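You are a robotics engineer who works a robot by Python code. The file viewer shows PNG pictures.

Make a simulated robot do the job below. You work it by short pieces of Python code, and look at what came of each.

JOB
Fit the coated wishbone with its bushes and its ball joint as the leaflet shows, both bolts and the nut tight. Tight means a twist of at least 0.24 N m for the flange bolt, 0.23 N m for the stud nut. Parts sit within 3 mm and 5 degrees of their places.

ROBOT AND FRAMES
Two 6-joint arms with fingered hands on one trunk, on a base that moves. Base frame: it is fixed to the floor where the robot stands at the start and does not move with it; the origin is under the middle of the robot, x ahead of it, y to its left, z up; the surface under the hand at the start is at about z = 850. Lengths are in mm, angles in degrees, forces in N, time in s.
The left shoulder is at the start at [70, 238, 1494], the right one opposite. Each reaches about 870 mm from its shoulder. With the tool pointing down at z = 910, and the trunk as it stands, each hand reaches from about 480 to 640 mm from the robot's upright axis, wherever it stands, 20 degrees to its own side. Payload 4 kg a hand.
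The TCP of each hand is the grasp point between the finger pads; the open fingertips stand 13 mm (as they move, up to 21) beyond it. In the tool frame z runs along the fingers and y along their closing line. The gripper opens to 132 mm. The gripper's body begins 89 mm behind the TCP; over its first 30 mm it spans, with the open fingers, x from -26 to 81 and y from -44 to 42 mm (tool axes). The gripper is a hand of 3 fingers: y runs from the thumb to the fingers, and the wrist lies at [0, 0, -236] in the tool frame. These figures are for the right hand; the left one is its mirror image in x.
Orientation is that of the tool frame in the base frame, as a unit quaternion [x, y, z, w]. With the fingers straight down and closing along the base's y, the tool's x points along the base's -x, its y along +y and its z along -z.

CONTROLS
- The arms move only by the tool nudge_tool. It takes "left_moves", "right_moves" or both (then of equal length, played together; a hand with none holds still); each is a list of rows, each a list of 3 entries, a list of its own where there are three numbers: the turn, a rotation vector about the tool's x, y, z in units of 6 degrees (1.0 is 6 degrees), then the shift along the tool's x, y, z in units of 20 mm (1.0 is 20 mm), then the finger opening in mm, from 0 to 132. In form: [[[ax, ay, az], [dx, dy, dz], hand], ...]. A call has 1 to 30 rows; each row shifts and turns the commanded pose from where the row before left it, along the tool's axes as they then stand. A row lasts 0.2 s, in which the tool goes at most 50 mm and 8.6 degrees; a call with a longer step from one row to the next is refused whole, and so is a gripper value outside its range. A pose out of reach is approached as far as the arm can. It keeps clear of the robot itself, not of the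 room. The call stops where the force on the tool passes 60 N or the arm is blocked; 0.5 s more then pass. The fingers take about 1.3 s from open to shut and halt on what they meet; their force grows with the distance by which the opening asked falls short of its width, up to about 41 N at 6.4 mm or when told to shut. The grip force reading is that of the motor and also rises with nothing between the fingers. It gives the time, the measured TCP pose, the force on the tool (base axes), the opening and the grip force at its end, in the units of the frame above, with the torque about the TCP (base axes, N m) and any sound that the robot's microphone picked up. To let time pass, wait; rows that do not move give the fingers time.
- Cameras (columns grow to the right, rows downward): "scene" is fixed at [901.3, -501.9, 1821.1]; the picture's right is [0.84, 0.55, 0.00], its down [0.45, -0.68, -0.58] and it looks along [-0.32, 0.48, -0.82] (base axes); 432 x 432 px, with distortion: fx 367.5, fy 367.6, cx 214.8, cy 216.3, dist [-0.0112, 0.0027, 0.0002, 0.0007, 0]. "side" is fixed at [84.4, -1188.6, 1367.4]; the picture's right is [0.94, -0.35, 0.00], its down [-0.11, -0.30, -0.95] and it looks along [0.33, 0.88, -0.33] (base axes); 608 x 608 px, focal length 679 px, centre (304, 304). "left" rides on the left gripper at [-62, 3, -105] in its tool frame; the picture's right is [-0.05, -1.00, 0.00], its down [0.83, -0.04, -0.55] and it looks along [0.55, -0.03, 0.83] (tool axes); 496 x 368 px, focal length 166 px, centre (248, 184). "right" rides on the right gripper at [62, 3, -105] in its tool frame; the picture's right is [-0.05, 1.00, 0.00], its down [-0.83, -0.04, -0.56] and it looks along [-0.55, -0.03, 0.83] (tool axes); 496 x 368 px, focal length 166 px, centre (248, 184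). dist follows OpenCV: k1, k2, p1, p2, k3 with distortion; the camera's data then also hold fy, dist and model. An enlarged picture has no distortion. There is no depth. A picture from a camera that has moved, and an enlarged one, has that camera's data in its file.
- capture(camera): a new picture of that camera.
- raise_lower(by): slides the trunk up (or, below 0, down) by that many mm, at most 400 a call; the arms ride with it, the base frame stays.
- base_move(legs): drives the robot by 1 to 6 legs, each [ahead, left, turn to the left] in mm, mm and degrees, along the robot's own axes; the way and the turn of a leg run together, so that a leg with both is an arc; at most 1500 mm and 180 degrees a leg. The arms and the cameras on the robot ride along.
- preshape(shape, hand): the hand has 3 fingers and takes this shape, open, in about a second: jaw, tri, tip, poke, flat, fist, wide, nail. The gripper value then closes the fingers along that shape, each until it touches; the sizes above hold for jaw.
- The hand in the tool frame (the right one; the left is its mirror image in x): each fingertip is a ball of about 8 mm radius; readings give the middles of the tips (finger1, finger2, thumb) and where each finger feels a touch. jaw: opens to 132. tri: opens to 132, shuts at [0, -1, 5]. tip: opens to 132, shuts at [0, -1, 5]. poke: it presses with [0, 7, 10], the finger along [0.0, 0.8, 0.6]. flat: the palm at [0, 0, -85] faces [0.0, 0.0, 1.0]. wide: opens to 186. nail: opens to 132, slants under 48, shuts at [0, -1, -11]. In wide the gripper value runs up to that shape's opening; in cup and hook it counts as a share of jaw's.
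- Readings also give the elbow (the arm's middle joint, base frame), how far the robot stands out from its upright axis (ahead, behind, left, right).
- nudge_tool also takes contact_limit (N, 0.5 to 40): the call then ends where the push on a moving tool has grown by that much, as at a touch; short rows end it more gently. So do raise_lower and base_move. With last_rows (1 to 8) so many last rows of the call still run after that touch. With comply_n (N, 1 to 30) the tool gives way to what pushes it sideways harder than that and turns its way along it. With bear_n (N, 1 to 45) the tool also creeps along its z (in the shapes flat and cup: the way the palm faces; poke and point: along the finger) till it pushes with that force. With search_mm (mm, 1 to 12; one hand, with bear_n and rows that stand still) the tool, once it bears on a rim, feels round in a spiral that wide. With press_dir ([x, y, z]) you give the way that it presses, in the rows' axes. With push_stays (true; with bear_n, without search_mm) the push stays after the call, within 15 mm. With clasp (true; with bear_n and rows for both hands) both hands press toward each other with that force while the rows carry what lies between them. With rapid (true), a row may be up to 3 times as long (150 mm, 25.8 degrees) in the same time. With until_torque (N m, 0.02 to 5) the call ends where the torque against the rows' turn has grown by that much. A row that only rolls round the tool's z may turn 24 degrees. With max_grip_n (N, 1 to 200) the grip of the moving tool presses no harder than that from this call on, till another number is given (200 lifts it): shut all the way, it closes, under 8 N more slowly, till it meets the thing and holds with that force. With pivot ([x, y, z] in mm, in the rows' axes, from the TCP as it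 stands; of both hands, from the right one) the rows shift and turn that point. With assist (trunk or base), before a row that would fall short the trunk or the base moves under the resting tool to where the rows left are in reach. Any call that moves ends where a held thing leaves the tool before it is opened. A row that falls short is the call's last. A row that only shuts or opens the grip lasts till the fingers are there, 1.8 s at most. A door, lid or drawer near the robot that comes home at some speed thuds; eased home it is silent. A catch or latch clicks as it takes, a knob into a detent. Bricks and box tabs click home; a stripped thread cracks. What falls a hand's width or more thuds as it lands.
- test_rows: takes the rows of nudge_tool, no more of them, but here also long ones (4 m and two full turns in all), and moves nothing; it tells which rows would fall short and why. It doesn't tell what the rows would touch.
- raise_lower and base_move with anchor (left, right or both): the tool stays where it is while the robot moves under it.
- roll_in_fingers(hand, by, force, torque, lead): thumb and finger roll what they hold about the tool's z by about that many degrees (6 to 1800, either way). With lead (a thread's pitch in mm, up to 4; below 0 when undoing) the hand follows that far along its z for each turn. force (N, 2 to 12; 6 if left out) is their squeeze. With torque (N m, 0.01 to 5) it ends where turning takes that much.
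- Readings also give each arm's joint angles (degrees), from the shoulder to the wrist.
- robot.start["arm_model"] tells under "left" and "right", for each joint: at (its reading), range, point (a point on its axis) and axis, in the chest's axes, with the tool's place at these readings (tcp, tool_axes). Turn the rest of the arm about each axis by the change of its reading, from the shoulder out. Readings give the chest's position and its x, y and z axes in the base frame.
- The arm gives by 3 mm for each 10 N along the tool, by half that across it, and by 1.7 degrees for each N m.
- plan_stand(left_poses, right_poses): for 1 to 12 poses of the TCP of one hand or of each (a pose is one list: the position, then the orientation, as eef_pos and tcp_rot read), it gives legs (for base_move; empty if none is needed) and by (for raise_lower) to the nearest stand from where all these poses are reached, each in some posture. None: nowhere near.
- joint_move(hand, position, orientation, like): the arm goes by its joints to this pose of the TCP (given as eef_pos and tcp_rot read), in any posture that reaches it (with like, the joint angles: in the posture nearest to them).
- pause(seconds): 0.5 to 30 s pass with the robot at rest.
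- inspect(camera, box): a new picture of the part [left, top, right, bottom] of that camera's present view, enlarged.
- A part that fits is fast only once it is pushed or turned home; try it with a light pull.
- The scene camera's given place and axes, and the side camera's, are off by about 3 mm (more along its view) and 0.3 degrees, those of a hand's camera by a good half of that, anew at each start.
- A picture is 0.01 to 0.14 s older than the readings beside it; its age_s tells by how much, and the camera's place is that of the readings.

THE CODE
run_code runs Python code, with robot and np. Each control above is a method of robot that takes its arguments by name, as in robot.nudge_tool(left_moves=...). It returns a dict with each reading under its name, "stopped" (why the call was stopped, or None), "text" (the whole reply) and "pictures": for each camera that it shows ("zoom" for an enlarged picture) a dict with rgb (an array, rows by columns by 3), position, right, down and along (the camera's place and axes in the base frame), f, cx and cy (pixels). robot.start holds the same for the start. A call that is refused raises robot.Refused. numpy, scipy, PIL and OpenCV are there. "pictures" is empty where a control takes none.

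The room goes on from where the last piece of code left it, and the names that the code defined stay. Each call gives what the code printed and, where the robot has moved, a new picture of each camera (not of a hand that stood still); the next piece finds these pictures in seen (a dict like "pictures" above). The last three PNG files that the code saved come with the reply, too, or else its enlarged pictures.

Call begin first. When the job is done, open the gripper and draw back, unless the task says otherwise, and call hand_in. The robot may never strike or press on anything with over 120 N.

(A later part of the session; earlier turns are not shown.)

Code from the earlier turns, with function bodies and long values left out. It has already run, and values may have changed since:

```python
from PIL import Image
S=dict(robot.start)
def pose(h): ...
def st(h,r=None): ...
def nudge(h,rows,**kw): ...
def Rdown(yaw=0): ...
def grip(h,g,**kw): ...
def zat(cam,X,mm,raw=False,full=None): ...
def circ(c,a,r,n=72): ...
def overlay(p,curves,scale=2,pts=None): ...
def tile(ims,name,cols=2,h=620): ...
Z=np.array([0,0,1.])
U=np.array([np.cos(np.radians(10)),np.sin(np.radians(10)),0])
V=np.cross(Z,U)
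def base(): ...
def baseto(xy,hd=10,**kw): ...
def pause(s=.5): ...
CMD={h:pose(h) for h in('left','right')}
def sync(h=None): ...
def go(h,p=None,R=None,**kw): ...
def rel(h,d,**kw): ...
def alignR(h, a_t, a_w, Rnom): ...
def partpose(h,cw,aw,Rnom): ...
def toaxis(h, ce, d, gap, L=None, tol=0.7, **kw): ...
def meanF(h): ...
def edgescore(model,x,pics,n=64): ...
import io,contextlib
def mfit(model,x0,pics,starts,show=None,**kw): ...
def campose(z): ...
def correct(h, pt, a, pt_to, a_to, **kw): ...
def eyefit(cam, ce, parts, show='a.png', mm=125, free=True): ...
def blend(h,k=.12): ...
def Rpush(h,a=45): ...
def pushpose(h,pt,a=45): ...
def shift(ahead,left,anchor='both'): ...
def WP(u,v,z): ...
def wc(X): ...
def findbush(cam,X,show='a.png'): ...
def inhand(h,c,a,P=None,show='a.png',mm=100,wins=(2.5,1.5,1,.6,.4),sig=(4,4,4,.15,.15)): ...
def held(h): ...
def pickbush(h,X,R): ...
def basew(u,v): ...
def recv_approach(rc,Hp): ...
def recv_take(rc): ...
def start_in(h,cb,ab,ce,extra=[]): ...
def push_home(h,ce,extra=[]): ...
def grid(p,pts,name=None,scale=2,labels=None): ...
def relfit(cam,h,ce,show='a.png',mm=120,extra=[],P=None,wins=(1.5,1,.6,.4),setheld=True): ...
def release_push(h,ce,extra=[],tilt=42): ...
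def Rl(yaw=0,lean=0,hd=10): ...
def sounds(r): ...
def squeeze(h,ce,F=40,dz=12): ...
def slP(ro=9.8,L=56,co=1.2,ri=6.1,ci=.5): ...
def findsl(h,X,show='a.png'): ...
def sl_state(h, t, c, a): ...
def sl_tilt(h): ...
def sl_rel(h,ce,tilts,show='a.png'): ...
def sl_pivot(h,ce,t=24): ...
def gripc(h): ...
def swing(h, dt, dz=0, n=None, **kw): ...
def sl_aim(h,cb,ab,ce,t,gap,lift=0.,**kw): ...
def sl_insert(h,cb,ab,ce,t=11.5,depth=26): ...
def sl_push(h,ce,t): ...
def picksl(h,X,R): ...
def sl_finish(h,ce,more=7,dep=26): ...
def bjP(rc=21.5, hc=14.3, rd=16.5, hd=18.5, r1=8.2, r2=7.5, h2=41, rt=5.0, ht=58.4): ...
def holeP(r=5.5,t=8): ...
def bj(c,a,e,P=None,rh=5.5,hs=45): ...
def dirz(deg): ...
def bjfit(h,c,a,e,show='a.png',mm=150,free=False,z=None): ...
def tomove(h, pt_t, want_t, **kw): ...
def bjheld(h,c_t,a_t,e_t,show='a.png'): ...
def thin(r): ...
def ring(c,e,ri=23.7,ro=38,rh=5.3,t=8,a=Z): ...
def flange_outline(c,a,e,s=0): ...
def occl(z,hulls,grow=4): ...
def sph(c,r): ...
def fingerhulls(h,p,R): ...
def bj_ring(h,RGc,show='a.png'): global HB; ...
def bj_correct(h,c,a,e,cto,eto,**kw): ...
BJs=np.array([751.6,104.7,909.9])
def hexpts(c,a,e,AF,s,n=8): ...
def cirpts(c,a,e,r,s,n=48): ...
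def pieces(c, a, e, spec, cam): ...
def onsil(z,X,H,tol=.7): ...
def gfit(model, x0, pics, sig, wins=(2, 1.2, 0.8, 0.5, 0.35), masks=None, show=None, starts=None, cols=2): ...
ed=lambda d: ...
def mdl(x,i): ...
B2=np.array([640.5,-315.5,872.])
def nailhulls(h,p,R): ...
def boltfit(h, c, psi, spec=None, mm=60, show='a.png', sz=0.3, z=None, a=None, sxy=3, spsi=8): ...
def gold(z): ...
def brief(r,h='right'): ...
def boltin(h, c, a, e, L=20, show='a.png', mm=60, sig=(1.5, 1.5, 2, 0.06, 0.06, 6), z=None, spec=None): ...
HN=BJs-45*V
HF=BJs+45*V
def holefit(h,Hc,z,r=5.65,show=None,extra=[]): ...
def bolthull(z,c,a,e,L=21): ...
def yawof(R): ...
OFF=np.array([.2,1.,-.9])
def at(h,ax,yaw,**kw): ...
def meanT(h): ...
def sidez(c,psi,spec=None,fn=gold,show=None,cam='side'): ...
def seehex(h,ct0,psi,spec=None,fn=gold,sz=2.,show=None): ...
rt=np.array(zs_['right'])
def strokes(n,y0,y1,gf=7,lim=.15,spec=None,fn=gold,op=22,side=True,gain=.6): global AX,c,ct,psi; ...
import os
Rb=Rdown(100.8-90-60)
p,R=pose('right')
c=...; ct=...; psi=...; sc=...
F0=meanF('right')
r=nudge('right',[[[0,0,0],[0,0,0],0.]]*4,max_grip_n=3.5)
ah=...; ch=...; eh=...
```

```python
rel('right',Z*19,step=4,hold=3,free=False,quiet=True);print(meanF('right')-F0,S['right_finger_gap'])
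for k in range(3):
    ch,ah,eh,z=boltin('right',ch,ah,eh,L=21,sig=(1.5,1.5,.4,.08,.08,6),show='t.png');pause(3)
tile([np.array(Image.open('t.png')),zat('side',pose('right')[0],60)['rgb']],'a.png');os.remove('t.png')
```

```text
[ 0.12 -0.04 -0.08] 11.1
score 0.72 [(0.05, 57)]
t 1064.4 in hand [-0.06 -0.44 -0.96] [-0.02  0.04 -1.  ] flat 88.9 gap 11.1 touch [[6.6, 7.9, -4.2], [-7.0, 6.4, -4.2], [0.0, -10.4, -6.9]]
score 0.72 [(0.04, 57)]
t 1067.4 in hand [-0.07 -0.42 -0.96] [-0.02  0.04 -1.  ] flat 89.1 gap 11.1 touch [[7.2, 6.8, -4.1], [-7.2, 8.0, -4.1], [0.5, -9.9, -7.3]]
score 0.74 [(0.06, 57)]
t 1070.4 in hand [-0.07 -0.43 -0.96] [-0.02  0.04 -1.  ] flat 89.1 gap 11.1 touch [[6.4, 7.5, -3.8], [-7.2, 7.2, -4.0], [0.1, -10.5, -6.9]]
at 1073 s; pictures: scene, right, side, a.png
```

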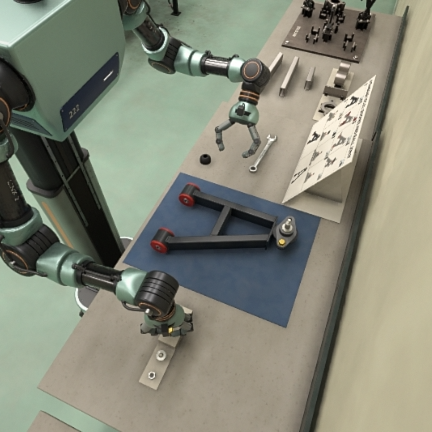

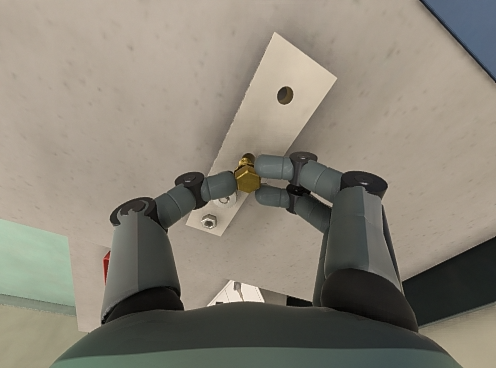

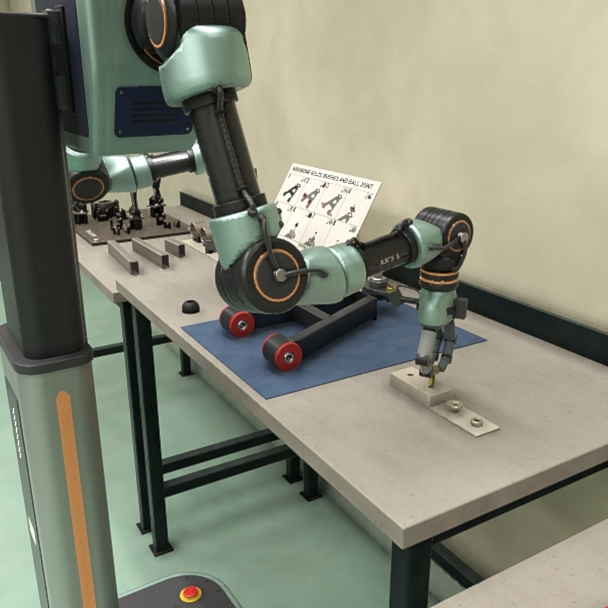

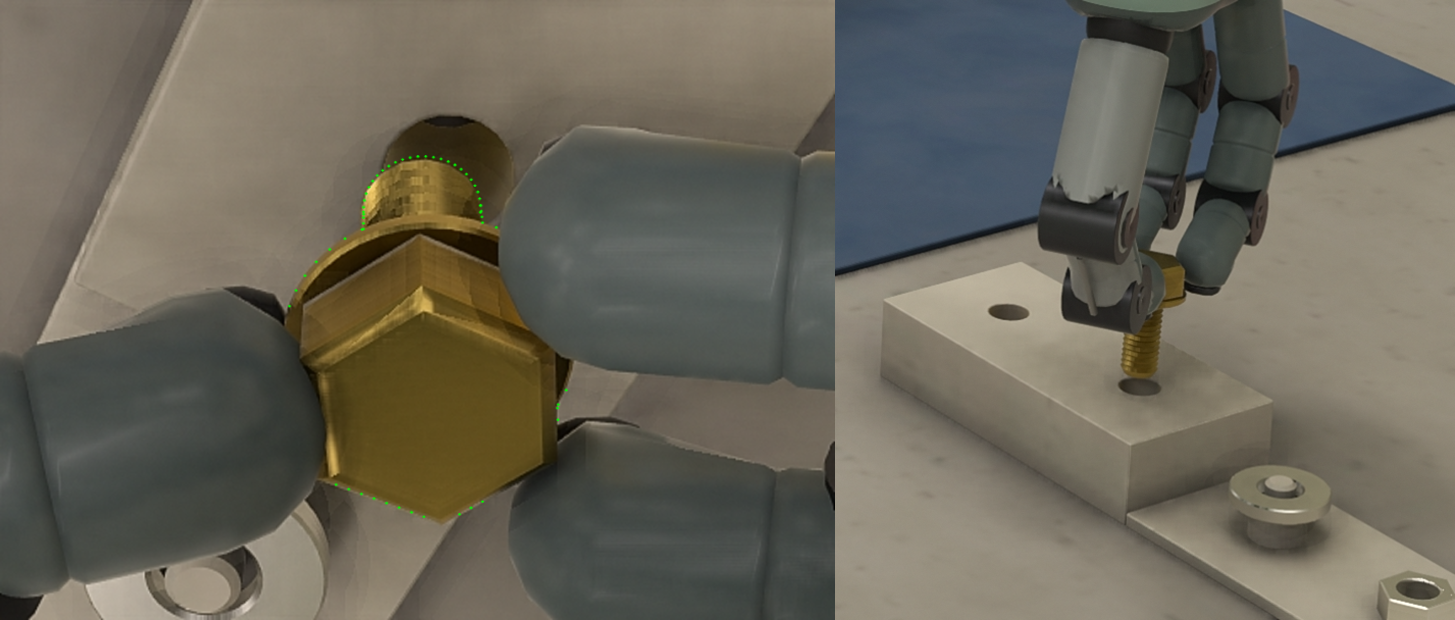

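```python
go('right',CMD['right'][0]*[1,1,0]+[0,0,960],step=15,quiet=True)
baseto(base()[0],40);pause();sync();st('right')
Rh=Rdown(-80)
go('right',WP(290,0,0)*[1,1,0]+[0,0,1003],Rh,step=20,astep=5,quiet=True)
go('right',HF*[1,1,0]+[0,0,1003],Rh,step=20,quiet=True)
go('right',HF+Z*50,Rh,step=12,hold=2);print(S['right_joint angles'])
z=zat('right',HF+Z*20,100)
im=overlay(z,[circ(HN,Z,5.5,36),circ(HF,Z,5.5,36),circ(BJs+Z*16.7,Z,21)])
tile([im,zat('side',HF+Z*15,60)['rgb']],'a.png')
```

```text
base [161.0, -86.8, 39.7] None [162.6, -86.8, 1425.4]
right t 1077.3 p [691.2 -60.6 959.5] z [-0. -0. -1.] y [ 0.35  0.94 -0.  ] F [0.1, 0.1, -0.5] T [0.02, 0.01, -0.05] gap 10.5 gf 2.9 stop None
right t 1083.0 p [743.  148.9 959.7] z [-0. -0. -1.] y [ 0.98  0.17 -0.  ] F [-0.1, -1.0, 0.6] T [0.03, 0.0, 0.0] gap 10.4 gf 2.8 stop None
   err [-0.79 -0.12 -0.2 ] 0.23
[35.7, -5.3, 0.0, 62.1, -4.4, -97.9, 32.4]
at 1083 s; pictures: scene, right, left, side, a.png
```

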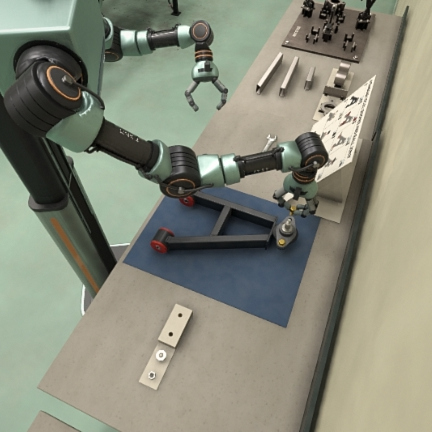

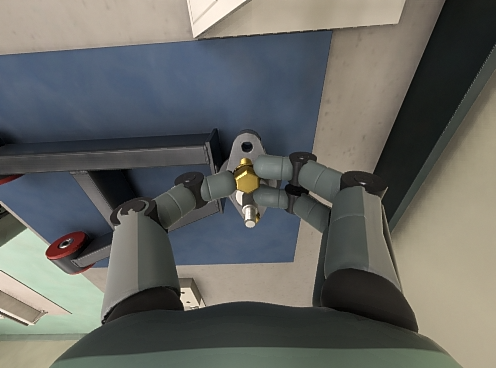

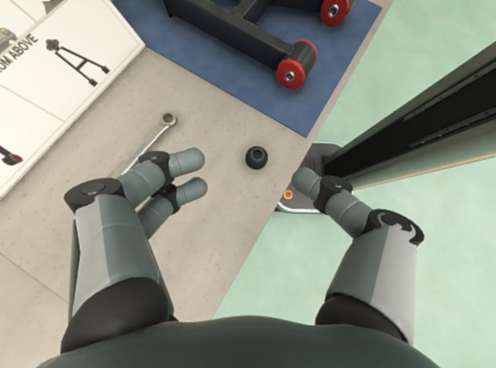

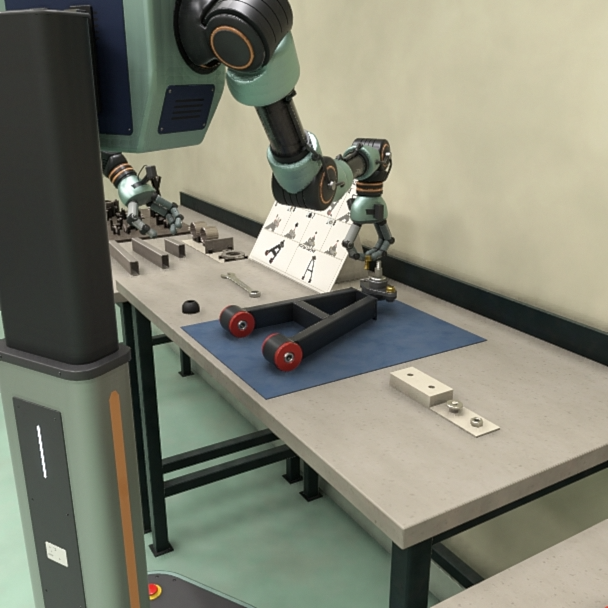

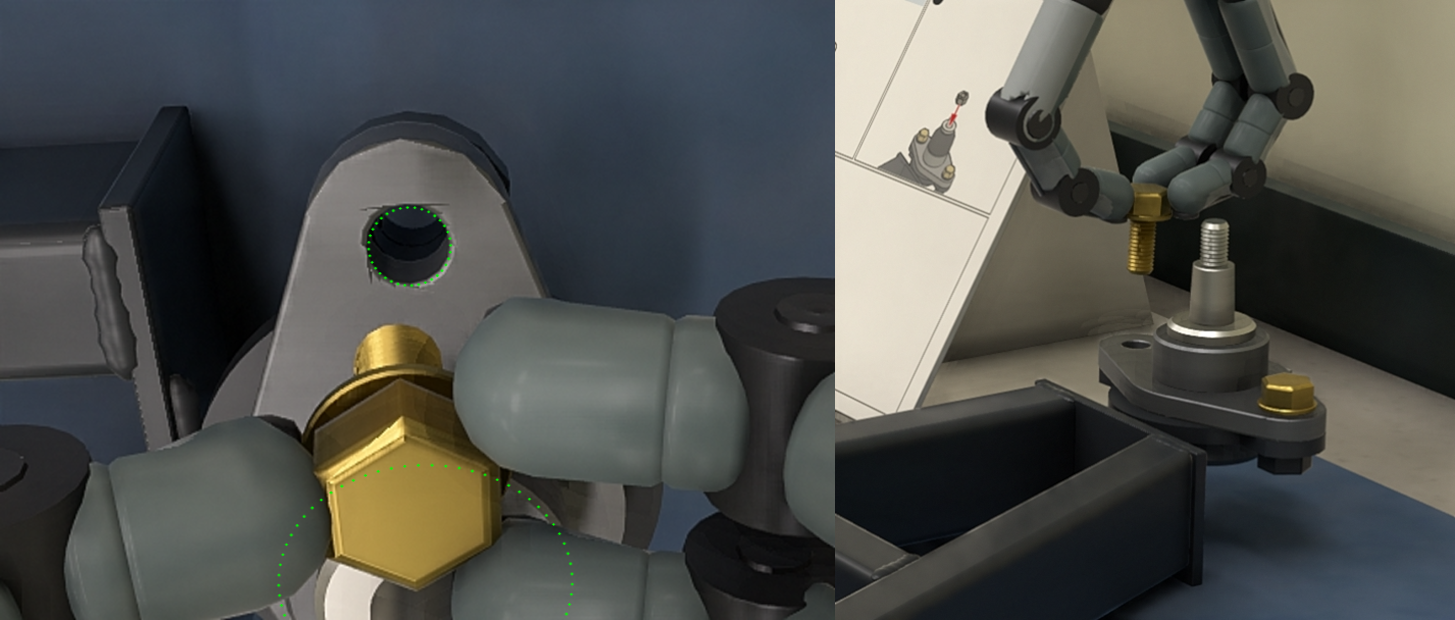

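```python
rel('right',-Z*18+U*1.,step=8,hold=2,free=False,quiet=True)
z=zat('right',HF+Z*15,60)
ch,ah,eh,_=boltin('right',np.array([0,-.4,-.8]),ah,eh,L=21,z=z,sig=(1.5,1.5,.4,.06,.06,6),show='t.png');i1=np.array(Image.open('t.png'))
c,ct=holefit('right',HF,z,show='t.png',extra=bolthull(z,ch,ah,eh))
tip=ch-21*ah;print('tip',tip)
tile([i1,np.array(Image.open('t.png'))],'a.png');os.remove('t.png')
```

```text
score 0.91 [(0.04, 53)]
t 1084.0 in hand [-0.49 -0.11 -0.82] [-0.02  0.06 -1.  ] flat 89.2 gap 10.4 touch [[7.6, 7.1, -4.2], [-5.3, 7.6, -10.2], [-0.5, -10.1, -5.2]]
score 0.89 [(0.02, 68)]
hole [744.24 149.14 909.9 ] r 5.6 tool [ 0.57 -1.15 32.05]
tip [-0.06 -1.38 20.14]
at 1084 s; pictures: scene, right, side, a.png
```

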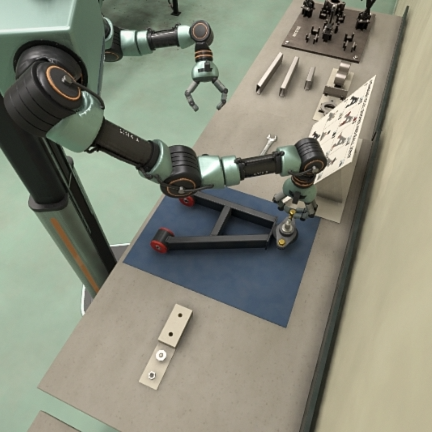

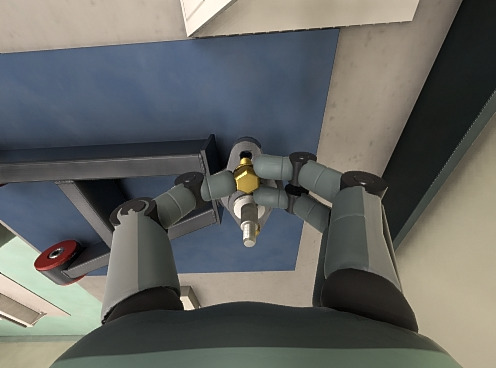

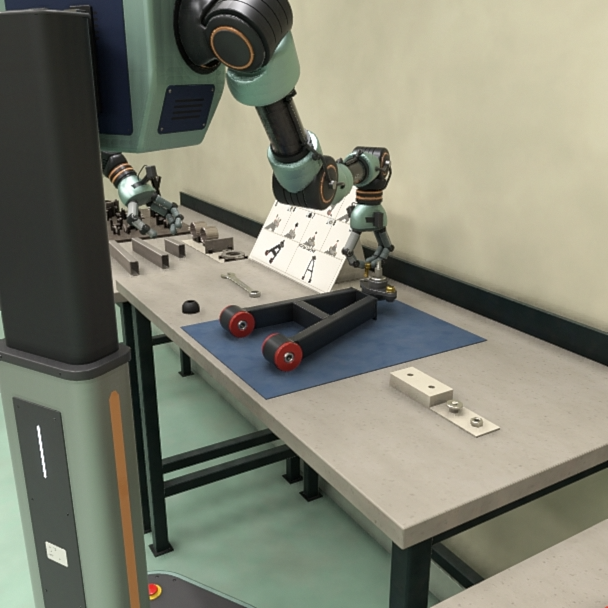

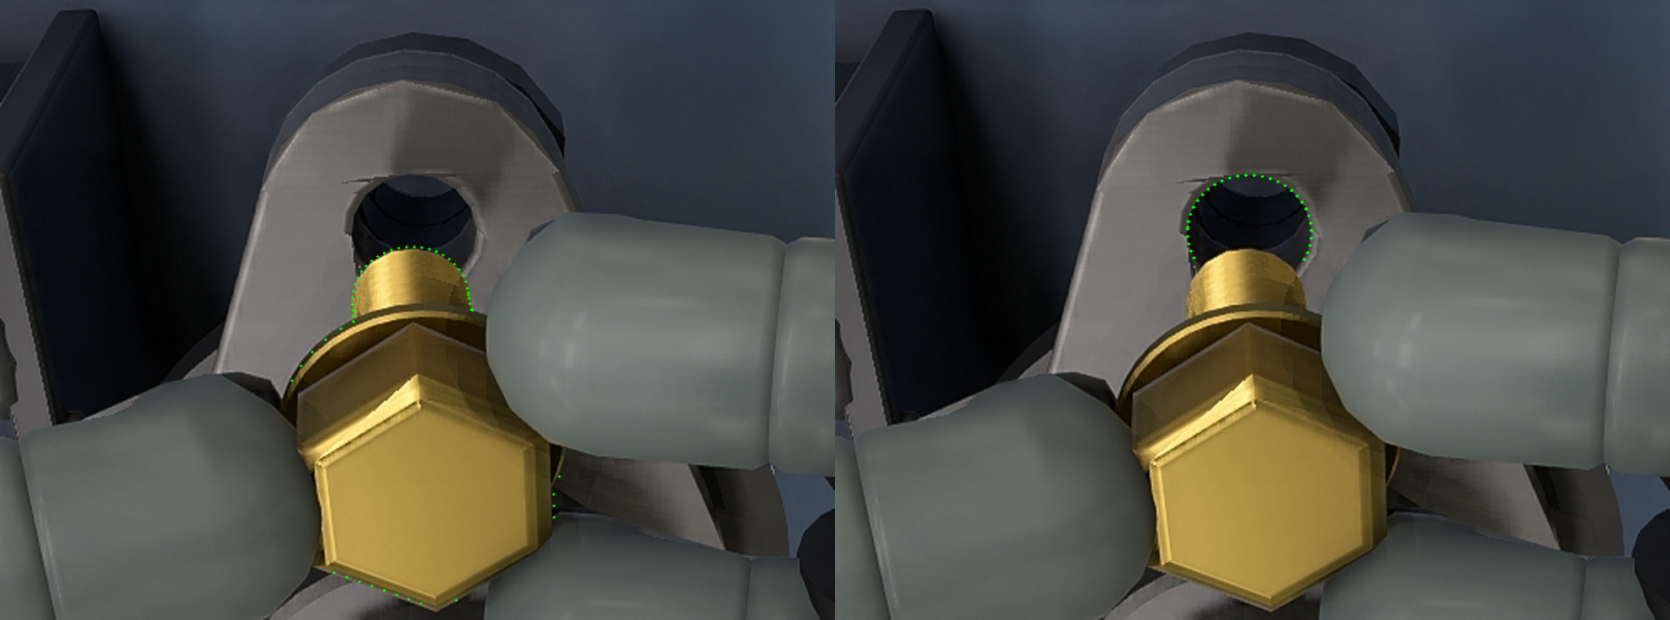

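```python
tomove('right',ct,[tip[0],tip[1],tip[2]+2.5],hold=2,step=5)
z=zat('right',HF+Z*15,60)
ch,ah,eh,_=boltin('right',ch,ah,eh,L=21,z=z,sig=(1.5,1.5,.4,.06,.06,6),show=None)
c,ct=holefit('right',c,z,show='t.png',extra=bolthull(z,ch,ah,eh));tip=ch-21*ah;print('tip',tip)
tile([np.array(Image.open('t.png')),zat('side',HF+Z*10,60)['rgb']],'a.png');os.remove('t.png');F0=meanF('right');print(F0)
```

```text
score 0.76 [(0.06, 54)]
t 1084.9 in hand [-0.51 -0.18 -0.77] [-0.02  0.06 -1.  ] flat 89.7 gap 10.4 touch [[7.3, 7.2, -3.3], [-6.6, 8.2, -10.7], [-0.9, -9.4, -4.8]]
score 0.48 [(0.07, 24)]
hole [744.79 149.72 909.9 ] r 5.63 tool [-1.17 -0.63 22.72]
tip [-0.01 -1.46 20.19]
[-0.23  0.35 -0.09]
at 1085 s; pictures: scene, right, side, a.png
```

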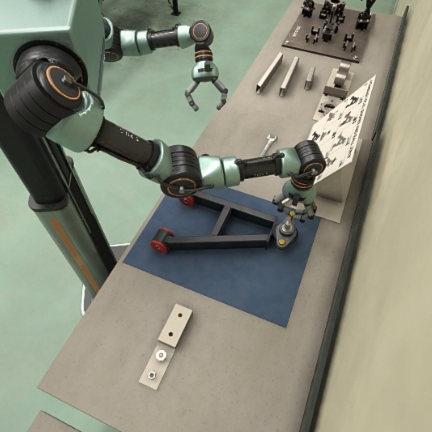

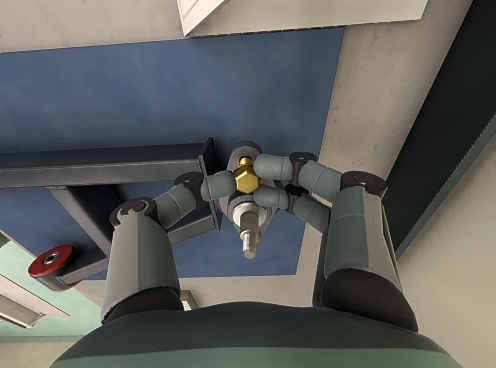

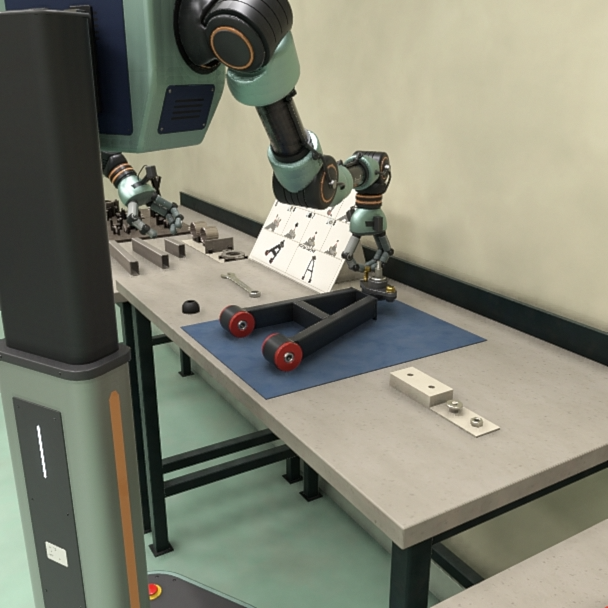

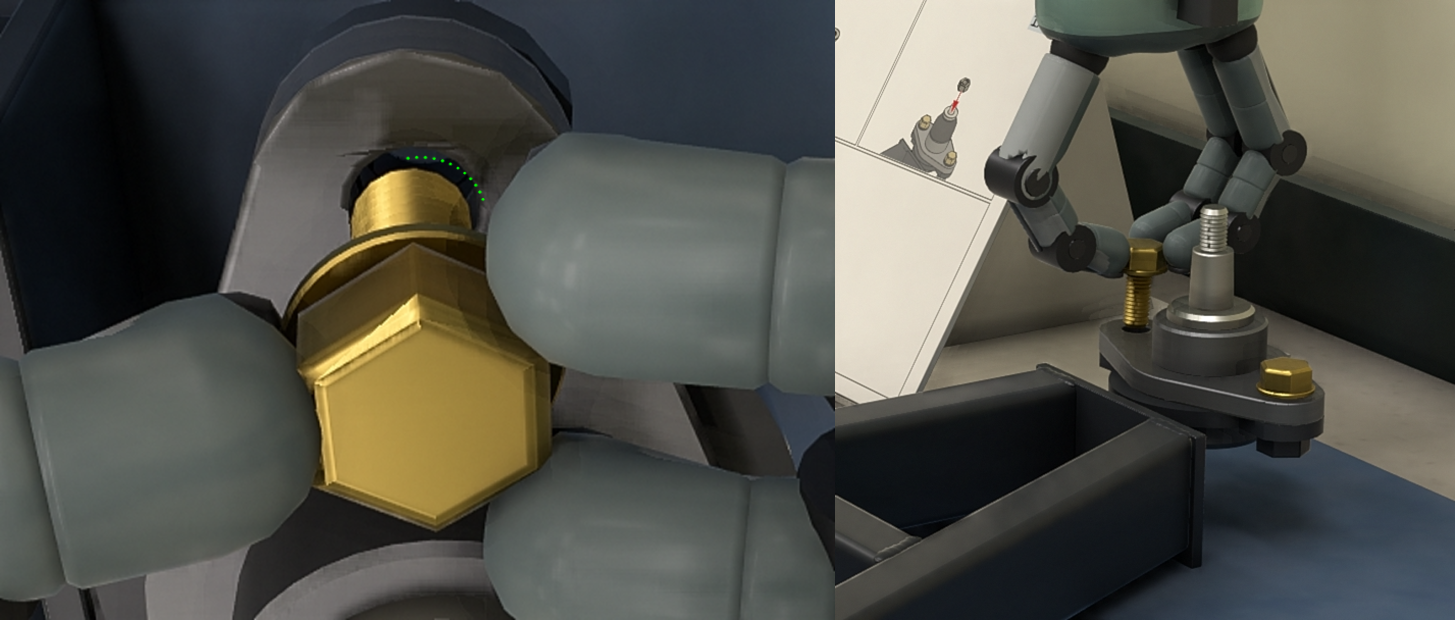

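```python
r=rel('right',-Z*7+U*.1,contact_limit=2.5,step=1.5,free=False);print(meanF('right')-F0)
if not r['stopped']:
    r=rel('right',-Z*13-U*1.2,contact_limit=2.5,step=1.5,free=False);print(meanF('right')-F0)
brief(r)
z=zat('right',HF+Z*10,60)
tile([z['rgb'],zat('side',HF+Z*10,60)['rgb']],'a.png')
```

```text
right t 1086.8 p [744.  150.8 925.6] z [-0. -0. -1.] y [ 0.98  0.17 -0.  ] F [0.8, 0.9, -0.1] T [0.01, 0.0, -0.02] gap 10.4 gf 3.7 stop None
   err [-0.89  0.96  0.14] 0.2
[ 0.32 -0.5  -0.06]
right t 1089.7 p [742.2 149.2 916. ] z [-0. -0. -1.] y [ 0.98  0.17 -0.  ] F [0.6, 1.0, 0.1] T [0.02, -0.03, -0.01] gap 10.4 gf 3.5 stop stopped in row 9 (right hand): the force on the tool changed by as much as was asked; the commanded pose now lies on the row's line, as far along as the tool got
   err [-1.51 -0.44  3.54] 0.2
[ 0.11 -1.28  0.61]
right_finger_gap: 10.4 | right_grip_force: 3.5 | right_fingertips: [[12.3, 12.5, -11.3], [-11.5, 11.4, -12.1], [-0.2, -16.2, -10.3]] | right_touch: [[7.5, 7.2, -3.9], [-5.3, 7.4, -8.6], [-0.7, -10.0, -4.7]] | right joints allow a turn about the tool's z of: [140.0, -200.0] | stopped in row 9 (right hand): the force on the tool changed by as much as was asked; the commanded pose now lies on the row's line, as far along as the tool got
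at 1090 s; pictures: scene, right, side, a.png
```

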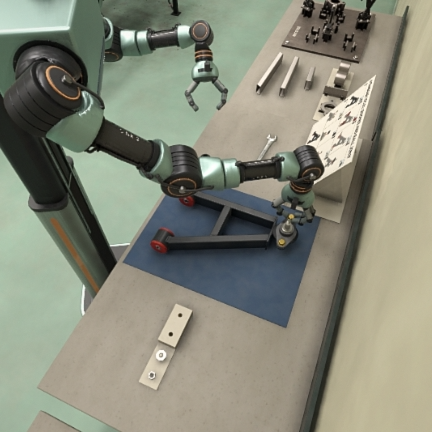

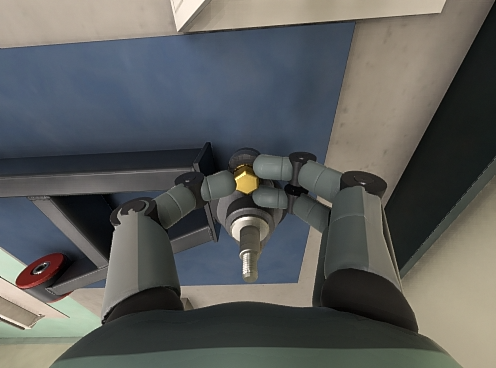

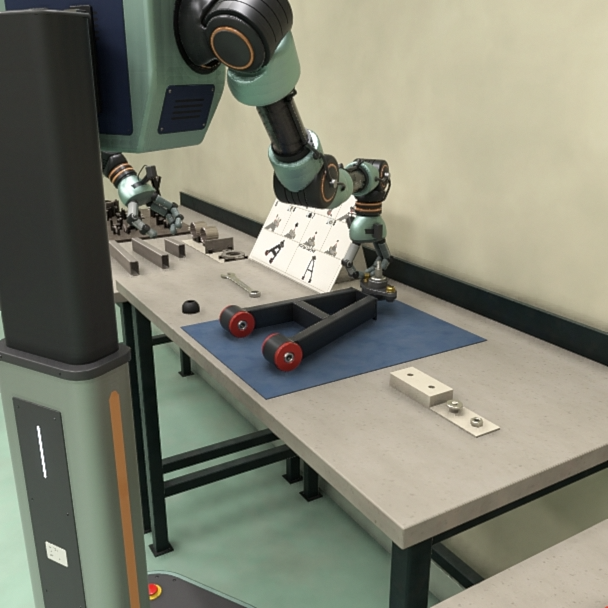

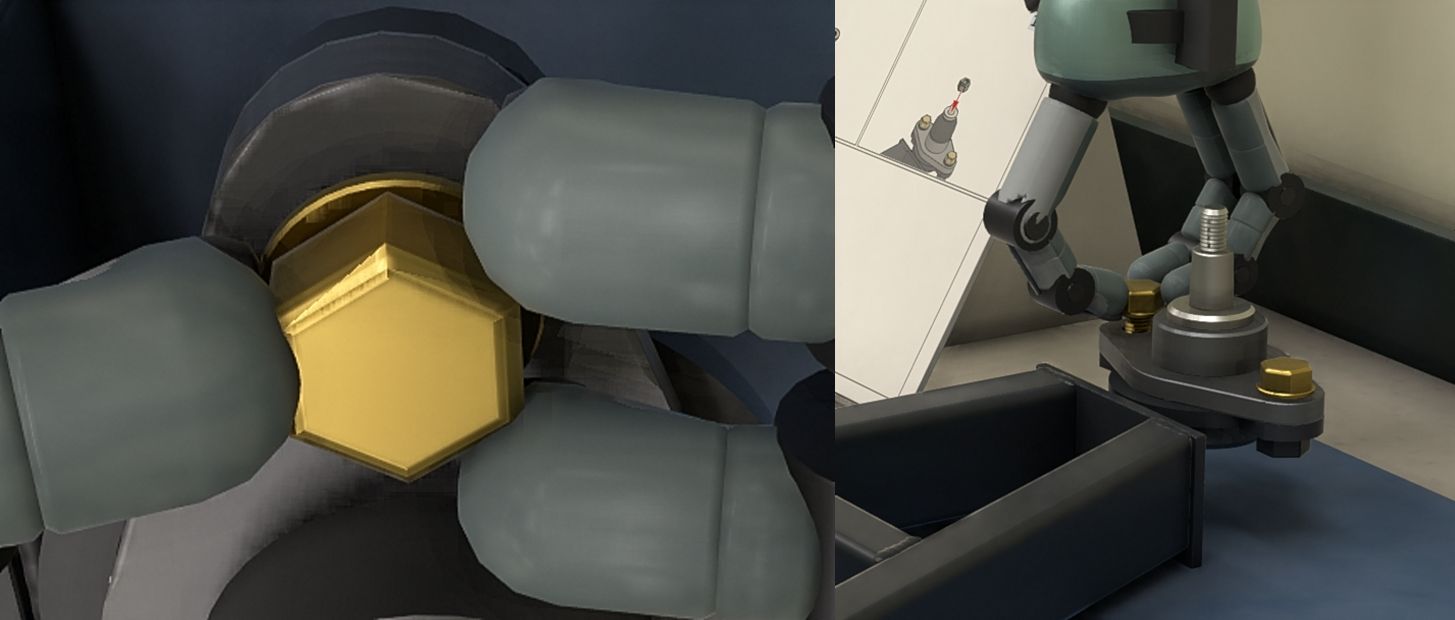

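```python
grip('right',22);pause(.5)
c,psi,ct,sc=seehex('right',np.array([-.5,-.3,-.8]),10.);print(c,psi,ct,sc)
AX=CMD['right'][0]+CMD['right'][1].apply(ct)
CS=c+Z*2.5-2.5*rt
lat,CS[2],_=sidez(CS,psi);CS=CS+lat*rt;print(lat,CS)
strokes(4,-42,-92,lim=.12)
_,_,zs_=sidez(CS,psi,show='s.png')
tile([zat('right',c-V*20,120)['rgb'],np.array(Image.open('s.png'))],'a.png')
for f in('t.png','s.png'): os.remove(f)
```

```text
[743.97 147.01 915.87] 12.177164101738645 [-2.15 -0.29 -0.5 ] 0.93
-0.8330685372115785 [740.85 148.19 920.29]
1100 d-53 psi -40 ct [ 0.9  2.2 -0.3] [-0.2  0.8  0.2] sc 0.87 side 0.1 920.47 F [ 0.4 -0.6  0.3] [-0.8 -0.6  0. ] Tz -0.03 gap 11.1  
1108 d-47 psi -87 ct [ 0.5  1.6 -0.8] [-1.2  1.9 -0.7] sc 0.89 side -0.4 920.36 F [0.9 0.6 0.1] [ 2.2 -0.3  0.2] Tz -0.02 gap 9.9  
1114 d-43 psi -131 ct [ 0.1  0.8 -1.5] [-0.9  1.  -0.3] sc 0.92 side -0.4 920.08 F [ 1.5  1.8 -1. ] [ 2.3  1.8 -0.1] Tz 0.04 gap 10.0  
1122 d-48 psi -178 ct [-0.1  1.2 -1.5] [-1.9  0.7 -0.2] sc 0.85 side -0.4 919.83 F [0.6 1.3 0.3] [ 2.6 -0.3  2.2] Tz 0.02 gap 11.0
at 1122 s; pictures: scene, right, side, a.png
```

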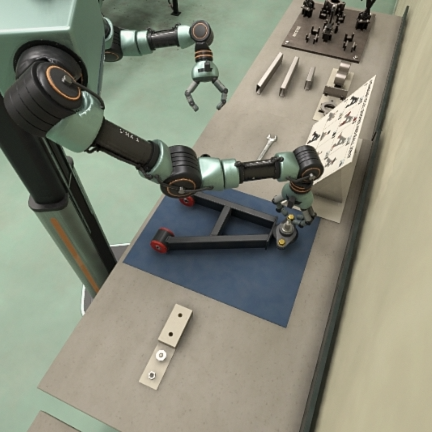

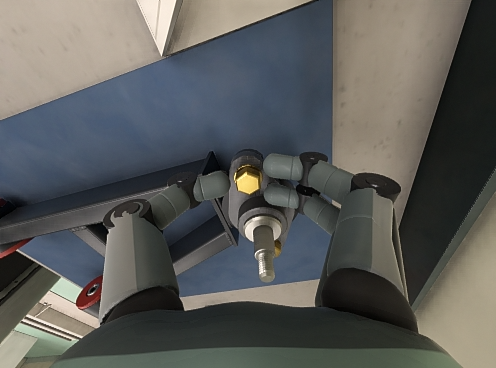

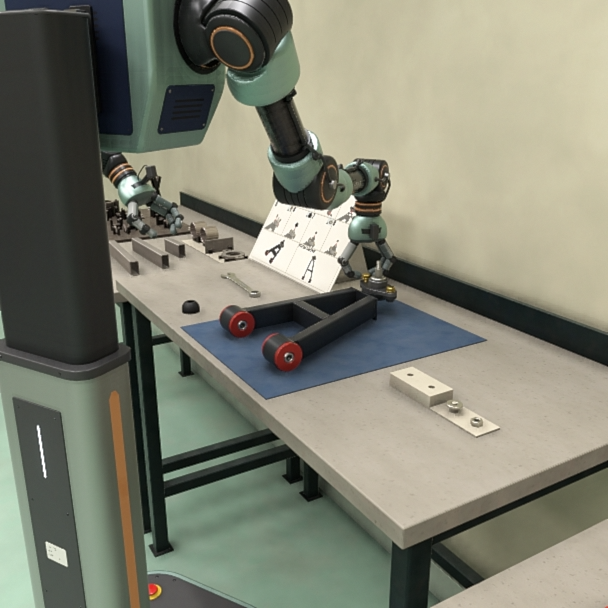

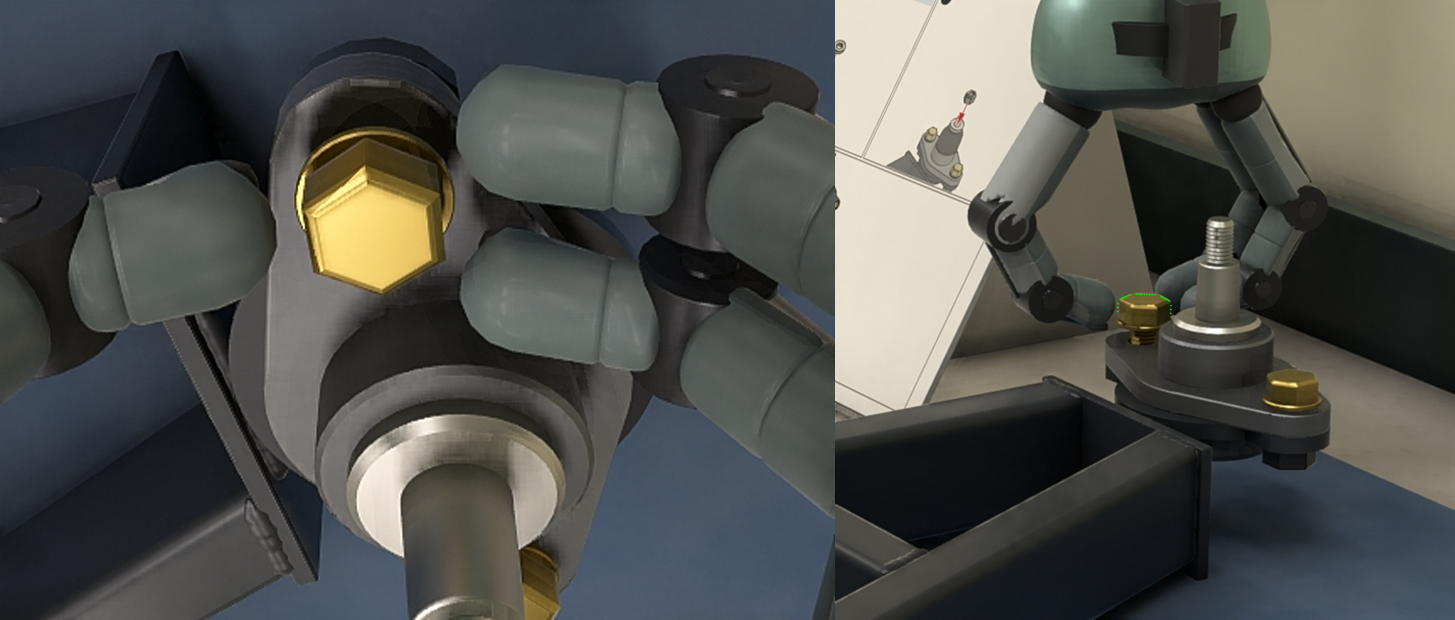

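```python
strokes(14,-42,-92,lim=.12)
os.remove('t.png')
```

```text
1129 d-48 psi -226 ct [-0.5  0.2 -0.7] [-1.3  0.4  0.4] sc 0.88 side 0.0 919.63 F [ 1.5 -0.1 -0.1] [ 0.7 -2.   1. ] Tz 0.02 gap 11.2  
1135 d-50 psi -275 ct [ 0.2  0.5 -0.8] [-0.6  0.2  0.3] sc 0.87 side 0.2 919.47 F [ 0.9 -0.6 -0.1] [-0.8 -0.2  0. ] Tz 0.04 gap 12.7  
1143 d-44 psi -319 ct [ 0.1  1.7 -0.9] [-1.2  0.8 -0.5] sc 0.85 side -0.6 919.31 F [-1.2  0.7  0.2] [ 1.6  1.5 -0.5] Tz 0.03 gap 12.4  
1150 d-48 psi -368 ct [-0.4  1.  -0.8] [-1.2  0.9 -0.6] sc 0.84 side -0.4 919.09 F [0.2 0.6 0.7] [ 0.1 -2.3 -0.3] Tz -0.02 gap 11.6  
1157 d-49 psi -417 ct [-0.4 -0.6  0.1] [ 0.5  1.2 -0.9] sc 0.88 side -0.3 918.82 F [2.2 0.2 0. ] [2.  1.6 0.2] Tz 0.03 gap 12.1  
1164 d-50 psi -466 ct [-1.1  1.1 -0.2] [-0.8  0.4 -0.6] sc 0.81 side 0.0 918.66 F [0.6 0.4 0.1] [ 0.3 -1.5  0.2] Tz 0.02 gap 11.7  
1171 d-48 psi -514 ct [ 0.1  1.2 -0.8] [-1.1  0.6 -0.5] sc 0.78 side 0.2 918.50 F [ 0.5  0.3 -0.7] [ 0.2 -1.7 -0.3] Tz 0.02 gap 12.7  
1178 d-37 psi -550 ct [ 0.3  0.3 -0.8] [-0.3  0.1 -0.6] sc 0.87 side -0.3 918.33 F [1.6 1.2 0. ] [-0.2  0.1 -0.1] Tz -0.02 gap 12.3  
1186 d-48 psi -599 ct [ 0.4  0.6 -0.4] [-1.1  1.1 -0.9] sc 0.85 side -0.5 918.15 F [ 0.4 -1.1  0.3] [ 0.1 -2.4  0.2] Tz -0.02 gap 11.2  
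1193 d-50 psi -648 ct [-0.5  0.5 -0.9] [ 0.4  1.  -1.1] sc 0.85 side -0.1 917.88 F [1.  1.5 0.4] [2.2 1.7 0.1] Tz -0.01 gap 12.2  
1200 d-50 psi -698 ct [ 0.4  0.2 -0.8] [ 0.   1.6 -1. ] sc 0.82 side 0.2 917.70 F [0.5 0.8 0.4] [ 2.6  1.1 -0.1] Tz 0.03 gap 12.5  
1207 d-39 psi -736 ct [-0.2  1.5 -1.2] [-0.2  1.7 -1.4] sc 0.87 side -0.6 917.53 F [ 1.1 -0.3  0.4] [1.9 2.1 0.2] Tz 0.02 gap 13.7  
1213 d-44 psi -781 ct [-0.5  1.  -1.1] [-1.6  1.2 -1.1] sc 0.86 side -0.4 917.33 F [ 1.3  0.3 -0.4] [ 0.9 -2.   0.2] Tz 0.04 gap 11.9  
1221 d-48 psi -829 ct [-0.   0.5 -0.3] [-0.7  1.1 -0.9] sc 0.85 side -0.0 917.12 F [ 0.5 -0.3 -0.1] [ 0.9 -2.1  0.4] Tz 0.02 gap 12.2
at 1221 s; pictures: scene, side, 2240_zoom.png, 2247_zoom.png, 2249_zoom.png
```

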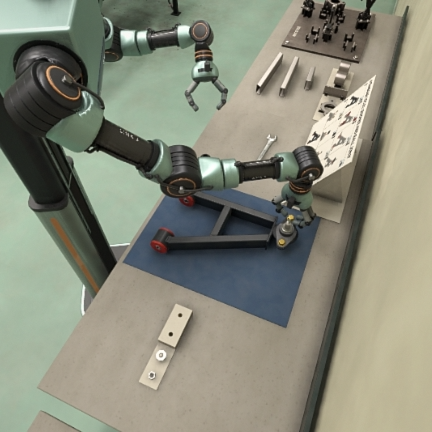

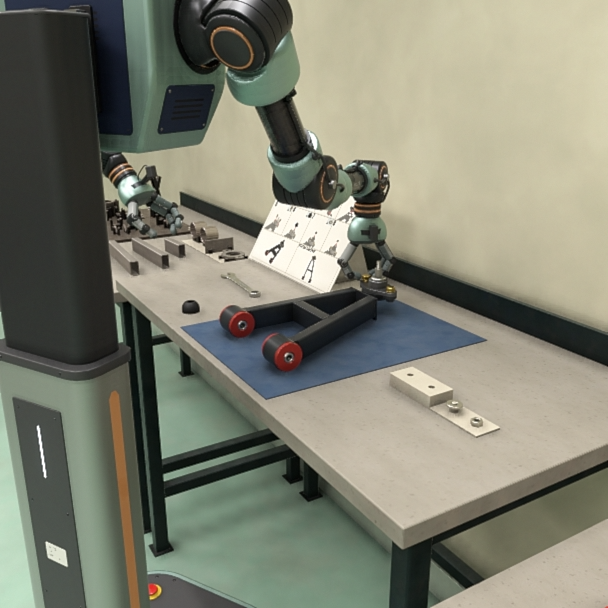

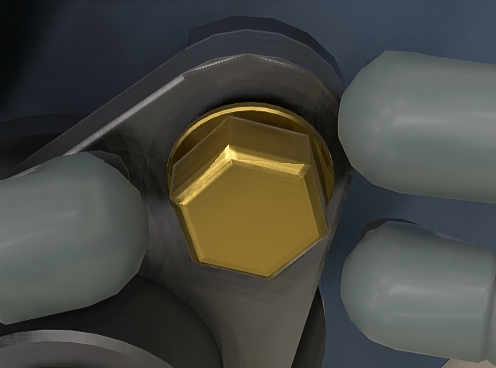

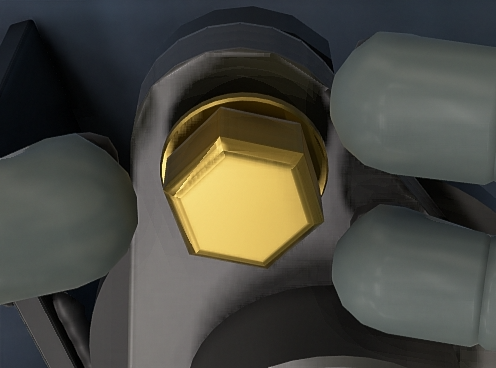

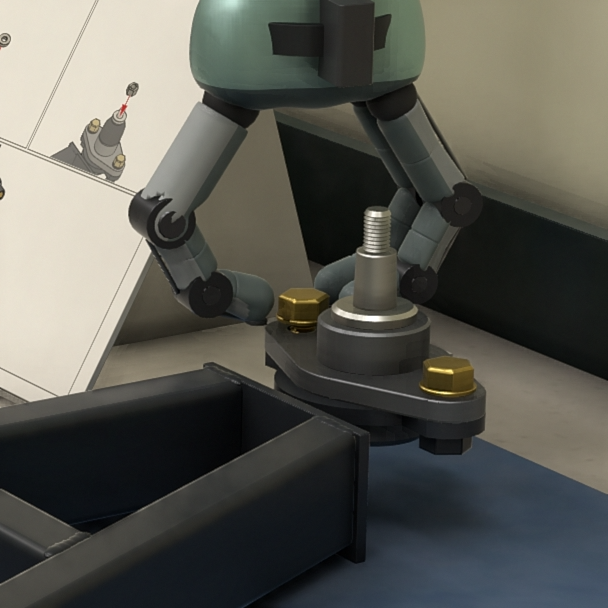

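```python
strokes(13,-42,-92,lim=.12)
_,_,zs_=sidez(CS,psi)
tile([np.array(Image.open('t.png')),zs_['rgb'][200:400,200:400]],'a.png');os.remove('t.png')
```

```text
1228 d-47 psi -875 ct [-0.8  0.8 -0.8] [-0.8  1.3 -0.2] sc 0.81 side 0.2 916.99 F [2.4 0.7 0.1] [ 0.5 -2.1  0.2] Tz 0.01 gap 11.9  
1237 d-41 psi -917 ct [-0.1  0.2 -0.5] [ 1.   1.5 -1.1] sc 0.85 side -0.5 916.82 F [-1.8 -0.7 -0.8] [-1.3  0.8  0.5] Tz 0.03 gap 9.7  
1245 d-48 psi -966 ct [-0.5  1.  -1.1] [-0.5  0.4 -0.8] sc 0.86 side -0.5 916.54 F [ 1.4  1.4 -0.1] [-0.6 -0.6 -0.1] Tz -0.03 gap 11.9  
1252 d-50 psi -1017 ct [-0.3  0.7 -0.4] [ 0.1  0.5 -0.1] sc 0.88 side -0.2 916.34 F [ 0.4 -0.2  0.5] [-0.7  0.   0.1] Tz 0.02 gap 9.6  
1260 d-49 psi -1065 ct [-0.8  0.5  0.2] [ 0.3  0.  -1.4] sc 0.84 side 0.0 916.19 F [ 0.9  0.  -0.3] [ 0.3  0.6 -0.1] Tz 0.0 gap 11.4  
1266 d-47 psi -1112 ct [ 0.4  0.9 -0.6] [-0.1  1.  -0.5] sc 0.84 side 0.2 916.01 F [ 0.5 -0.8 -0.5] [ 0.4 -1.6 -0.1] Tz 0.01 gap 10.9  
1273 d-92 psi -1203 ct [-0.2  1.3 -1.1] [ 0.1  0.1 -1. ] sc 0.89 side -0.3 915.81 F [ 1.6  0.7 -0.4] [-0.4 -0.1 -0.1] Tz 0.02 gap 12.9  
1280 d-46 psi -1251 ct [-0.   0.5 -1.2] [-0.2  1.4 -0.5] sc 0.85 side -0.0 915.60 F [ 0.5 -0.5  0.2] [ 2.  -1.1  0.6] Tz 0.01 gap 12.1  
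1287 d-49 psi -1299 ct [-0.9  0.7 -0.6] [-0.6  1.2 -0.2] sc 0.82 side 0.2 915.47 F [0.5 0.4 0.3] [ 0.4 -1.9  0.4] Tz 0.04 gap 12.2  
1294 d-32 psi -1331 ct [ 0.1  0.3 -1.1] [ 0.3  1.8 -0.1] sc 0.91 side -0.6 915.25 F [0.6 1.3 2.5] [ 2.1 -0.7 -0.1] Tz 0.03 gap 12.8  
1302 d-50 psi -1380 ct [-0.4  1.1  0.4] [ 0.1 -0.1 -0.5] sc 0.9 side -0.2 915.08 F [ 2.   1.4 -0.2] [-0.7 -0.2  0. ] Tz 0.04 gap 11.4  
1309 d-49 psi -1429 ct [-0.1  0.4 -0.7] [ 0.2  0.8 -1.1] sc 0.85 side -0.1 914.89 F [1.4 1.1 0.2] [ 2.8 -0.2  0.3] Tz 0.0 gap 12.5  
1316 d-47 psi -1476 ct [ 0.4  0.4 -0.4] [ 0.1  0.9 -0.1] sc 0.84 side 0.1 914.75 F [0.9 0.3 0. ] [ 0.1 -1.9 -0.1] Tz -0.01 gap 10.4
at 1316 s; pictures: scene, side, a.png
```

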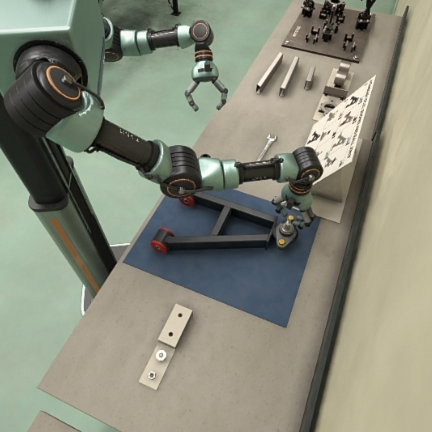

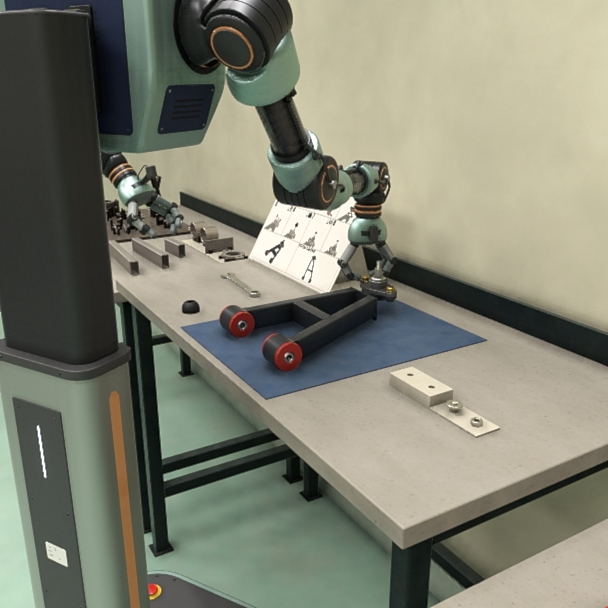

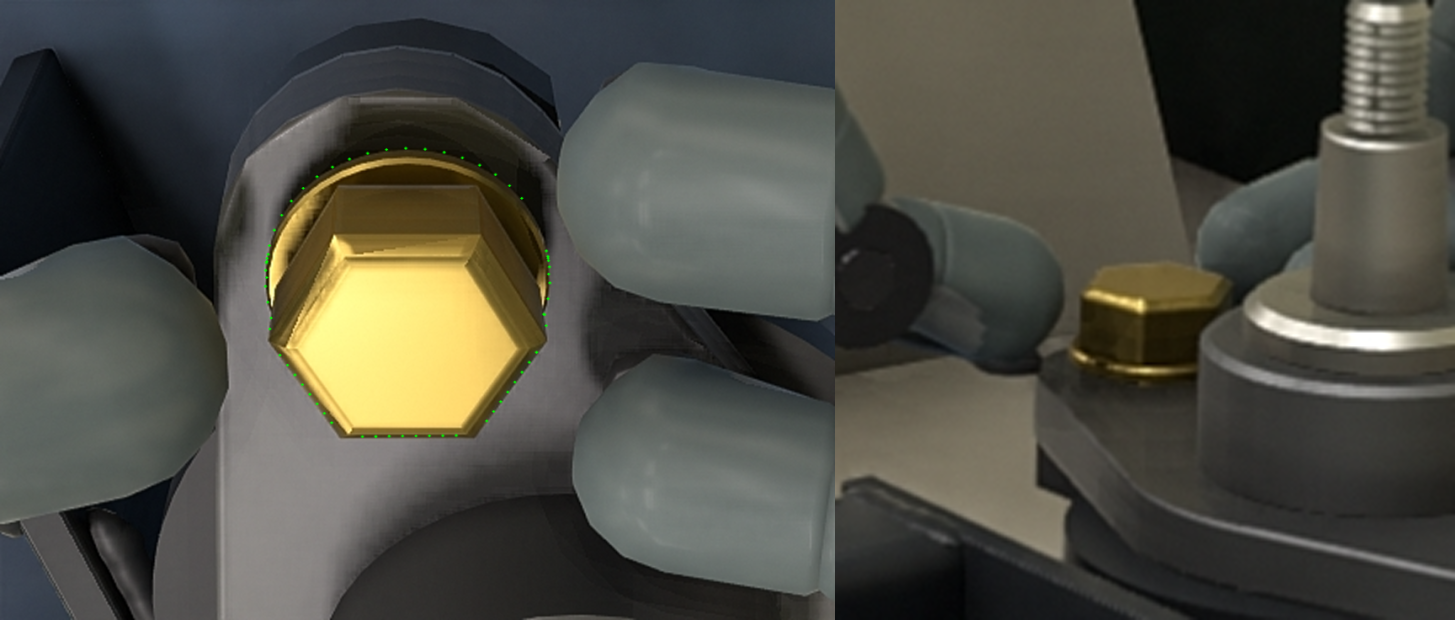

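```python
def rundown(n,y0,y1,**kw):
    for k in range(n):
        ps=psi
        with contextlib.redirect_stdout(io.StringIO()) as o: strokes(1,y0,y1,**kw)
        print(o.getvalue().strip())
        if 'stopped' in o.getvalue() or psi-ps>-20 or len(o.getvalue().strip().split('\n'))>1: break
rundown(12,-42,-92,lim=.12)
_,_,zs_=sidez(CS,psi)
tile([np.array(Image.open('t.png')),zs_['rgb'][200:400,200:400]],'a.png');os.remove('t.png')
```

```text
1324 d-40 psi -1516 ct [-0.   0.8 -0.1] [ 0.1  0.6 -0.9] sc 0.9 side -0.6 914.54 F [0.6 0.5 1.1] [ 2.2  1.3 -0.4] Tz 0.03 gap 12.9
1331 d-48 psi -1565 ct [-0.3  0.3 -0.3] [ 0.6  0.4 -0.9] sc 0.92 side -0.6 914.35 F [2.6 0.5 0.5] [ 0.5 -2.2 -0.2] Tz -0.02 gap 9.6
1339 d-48 psi -1614 ct [ 0.3  1.3 -1. ] [-0.1  1.1 -1.4] sc 0.88 side -0.1 914.14 F [0.1 0.7 0.3] [-1.4 -0.1  0.4] Tz 0.03 gap 8.9
1348 d-48 psi -1661 ct [-1.   1.1 -0.9] [ 0.2  0.9 -0.6] sc 0.94 side 0.2 913.92 F [-0.  -0.1  0.1] [-3.4 -1.2 -1.6] Tz 0.01 gap 10.2
1355 d-46 psi -1707 ct [0.2 1.5 0.1] [-0.9  0.8 -1.2] sc 0.83 side -0.0 913.84 F [-0.1  0.  -1. ] [-1.3  0.2 -0.2] Tz 0.02 gap 11.1
1363 d-96 psi -1803 ct [-0.3 -0.1 -0.6] [-0.3  0.8 -0.6] sc 0.92 side -0.5 913.60 F [ 1.5 -1.3  0.8] [1.7 2.  0. ] Tz 0.02 gap 9.3
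1372 d-46 psi -1850 ct [ 0.   0.1 -0.4] [-0.1  0.6 -1.2] sc 0.89 side 0.0 913.41 F [ 0.4 -0.2  0.6] [-1.2  0.7  0.1] Tz 0.06 gap 11.3
1379 d-20 psi -1870 ct [-0.2  1.4 -0.3] [ 0.3  0.6 -1.1] sc 0.94 side -0.1 913.33 F [-0.   0.5  1.2] [-0.4 -1.7  0.5] Tz 0.03 gap 16.1
at 1379 s; pictures: scene, right, side, a.png
```

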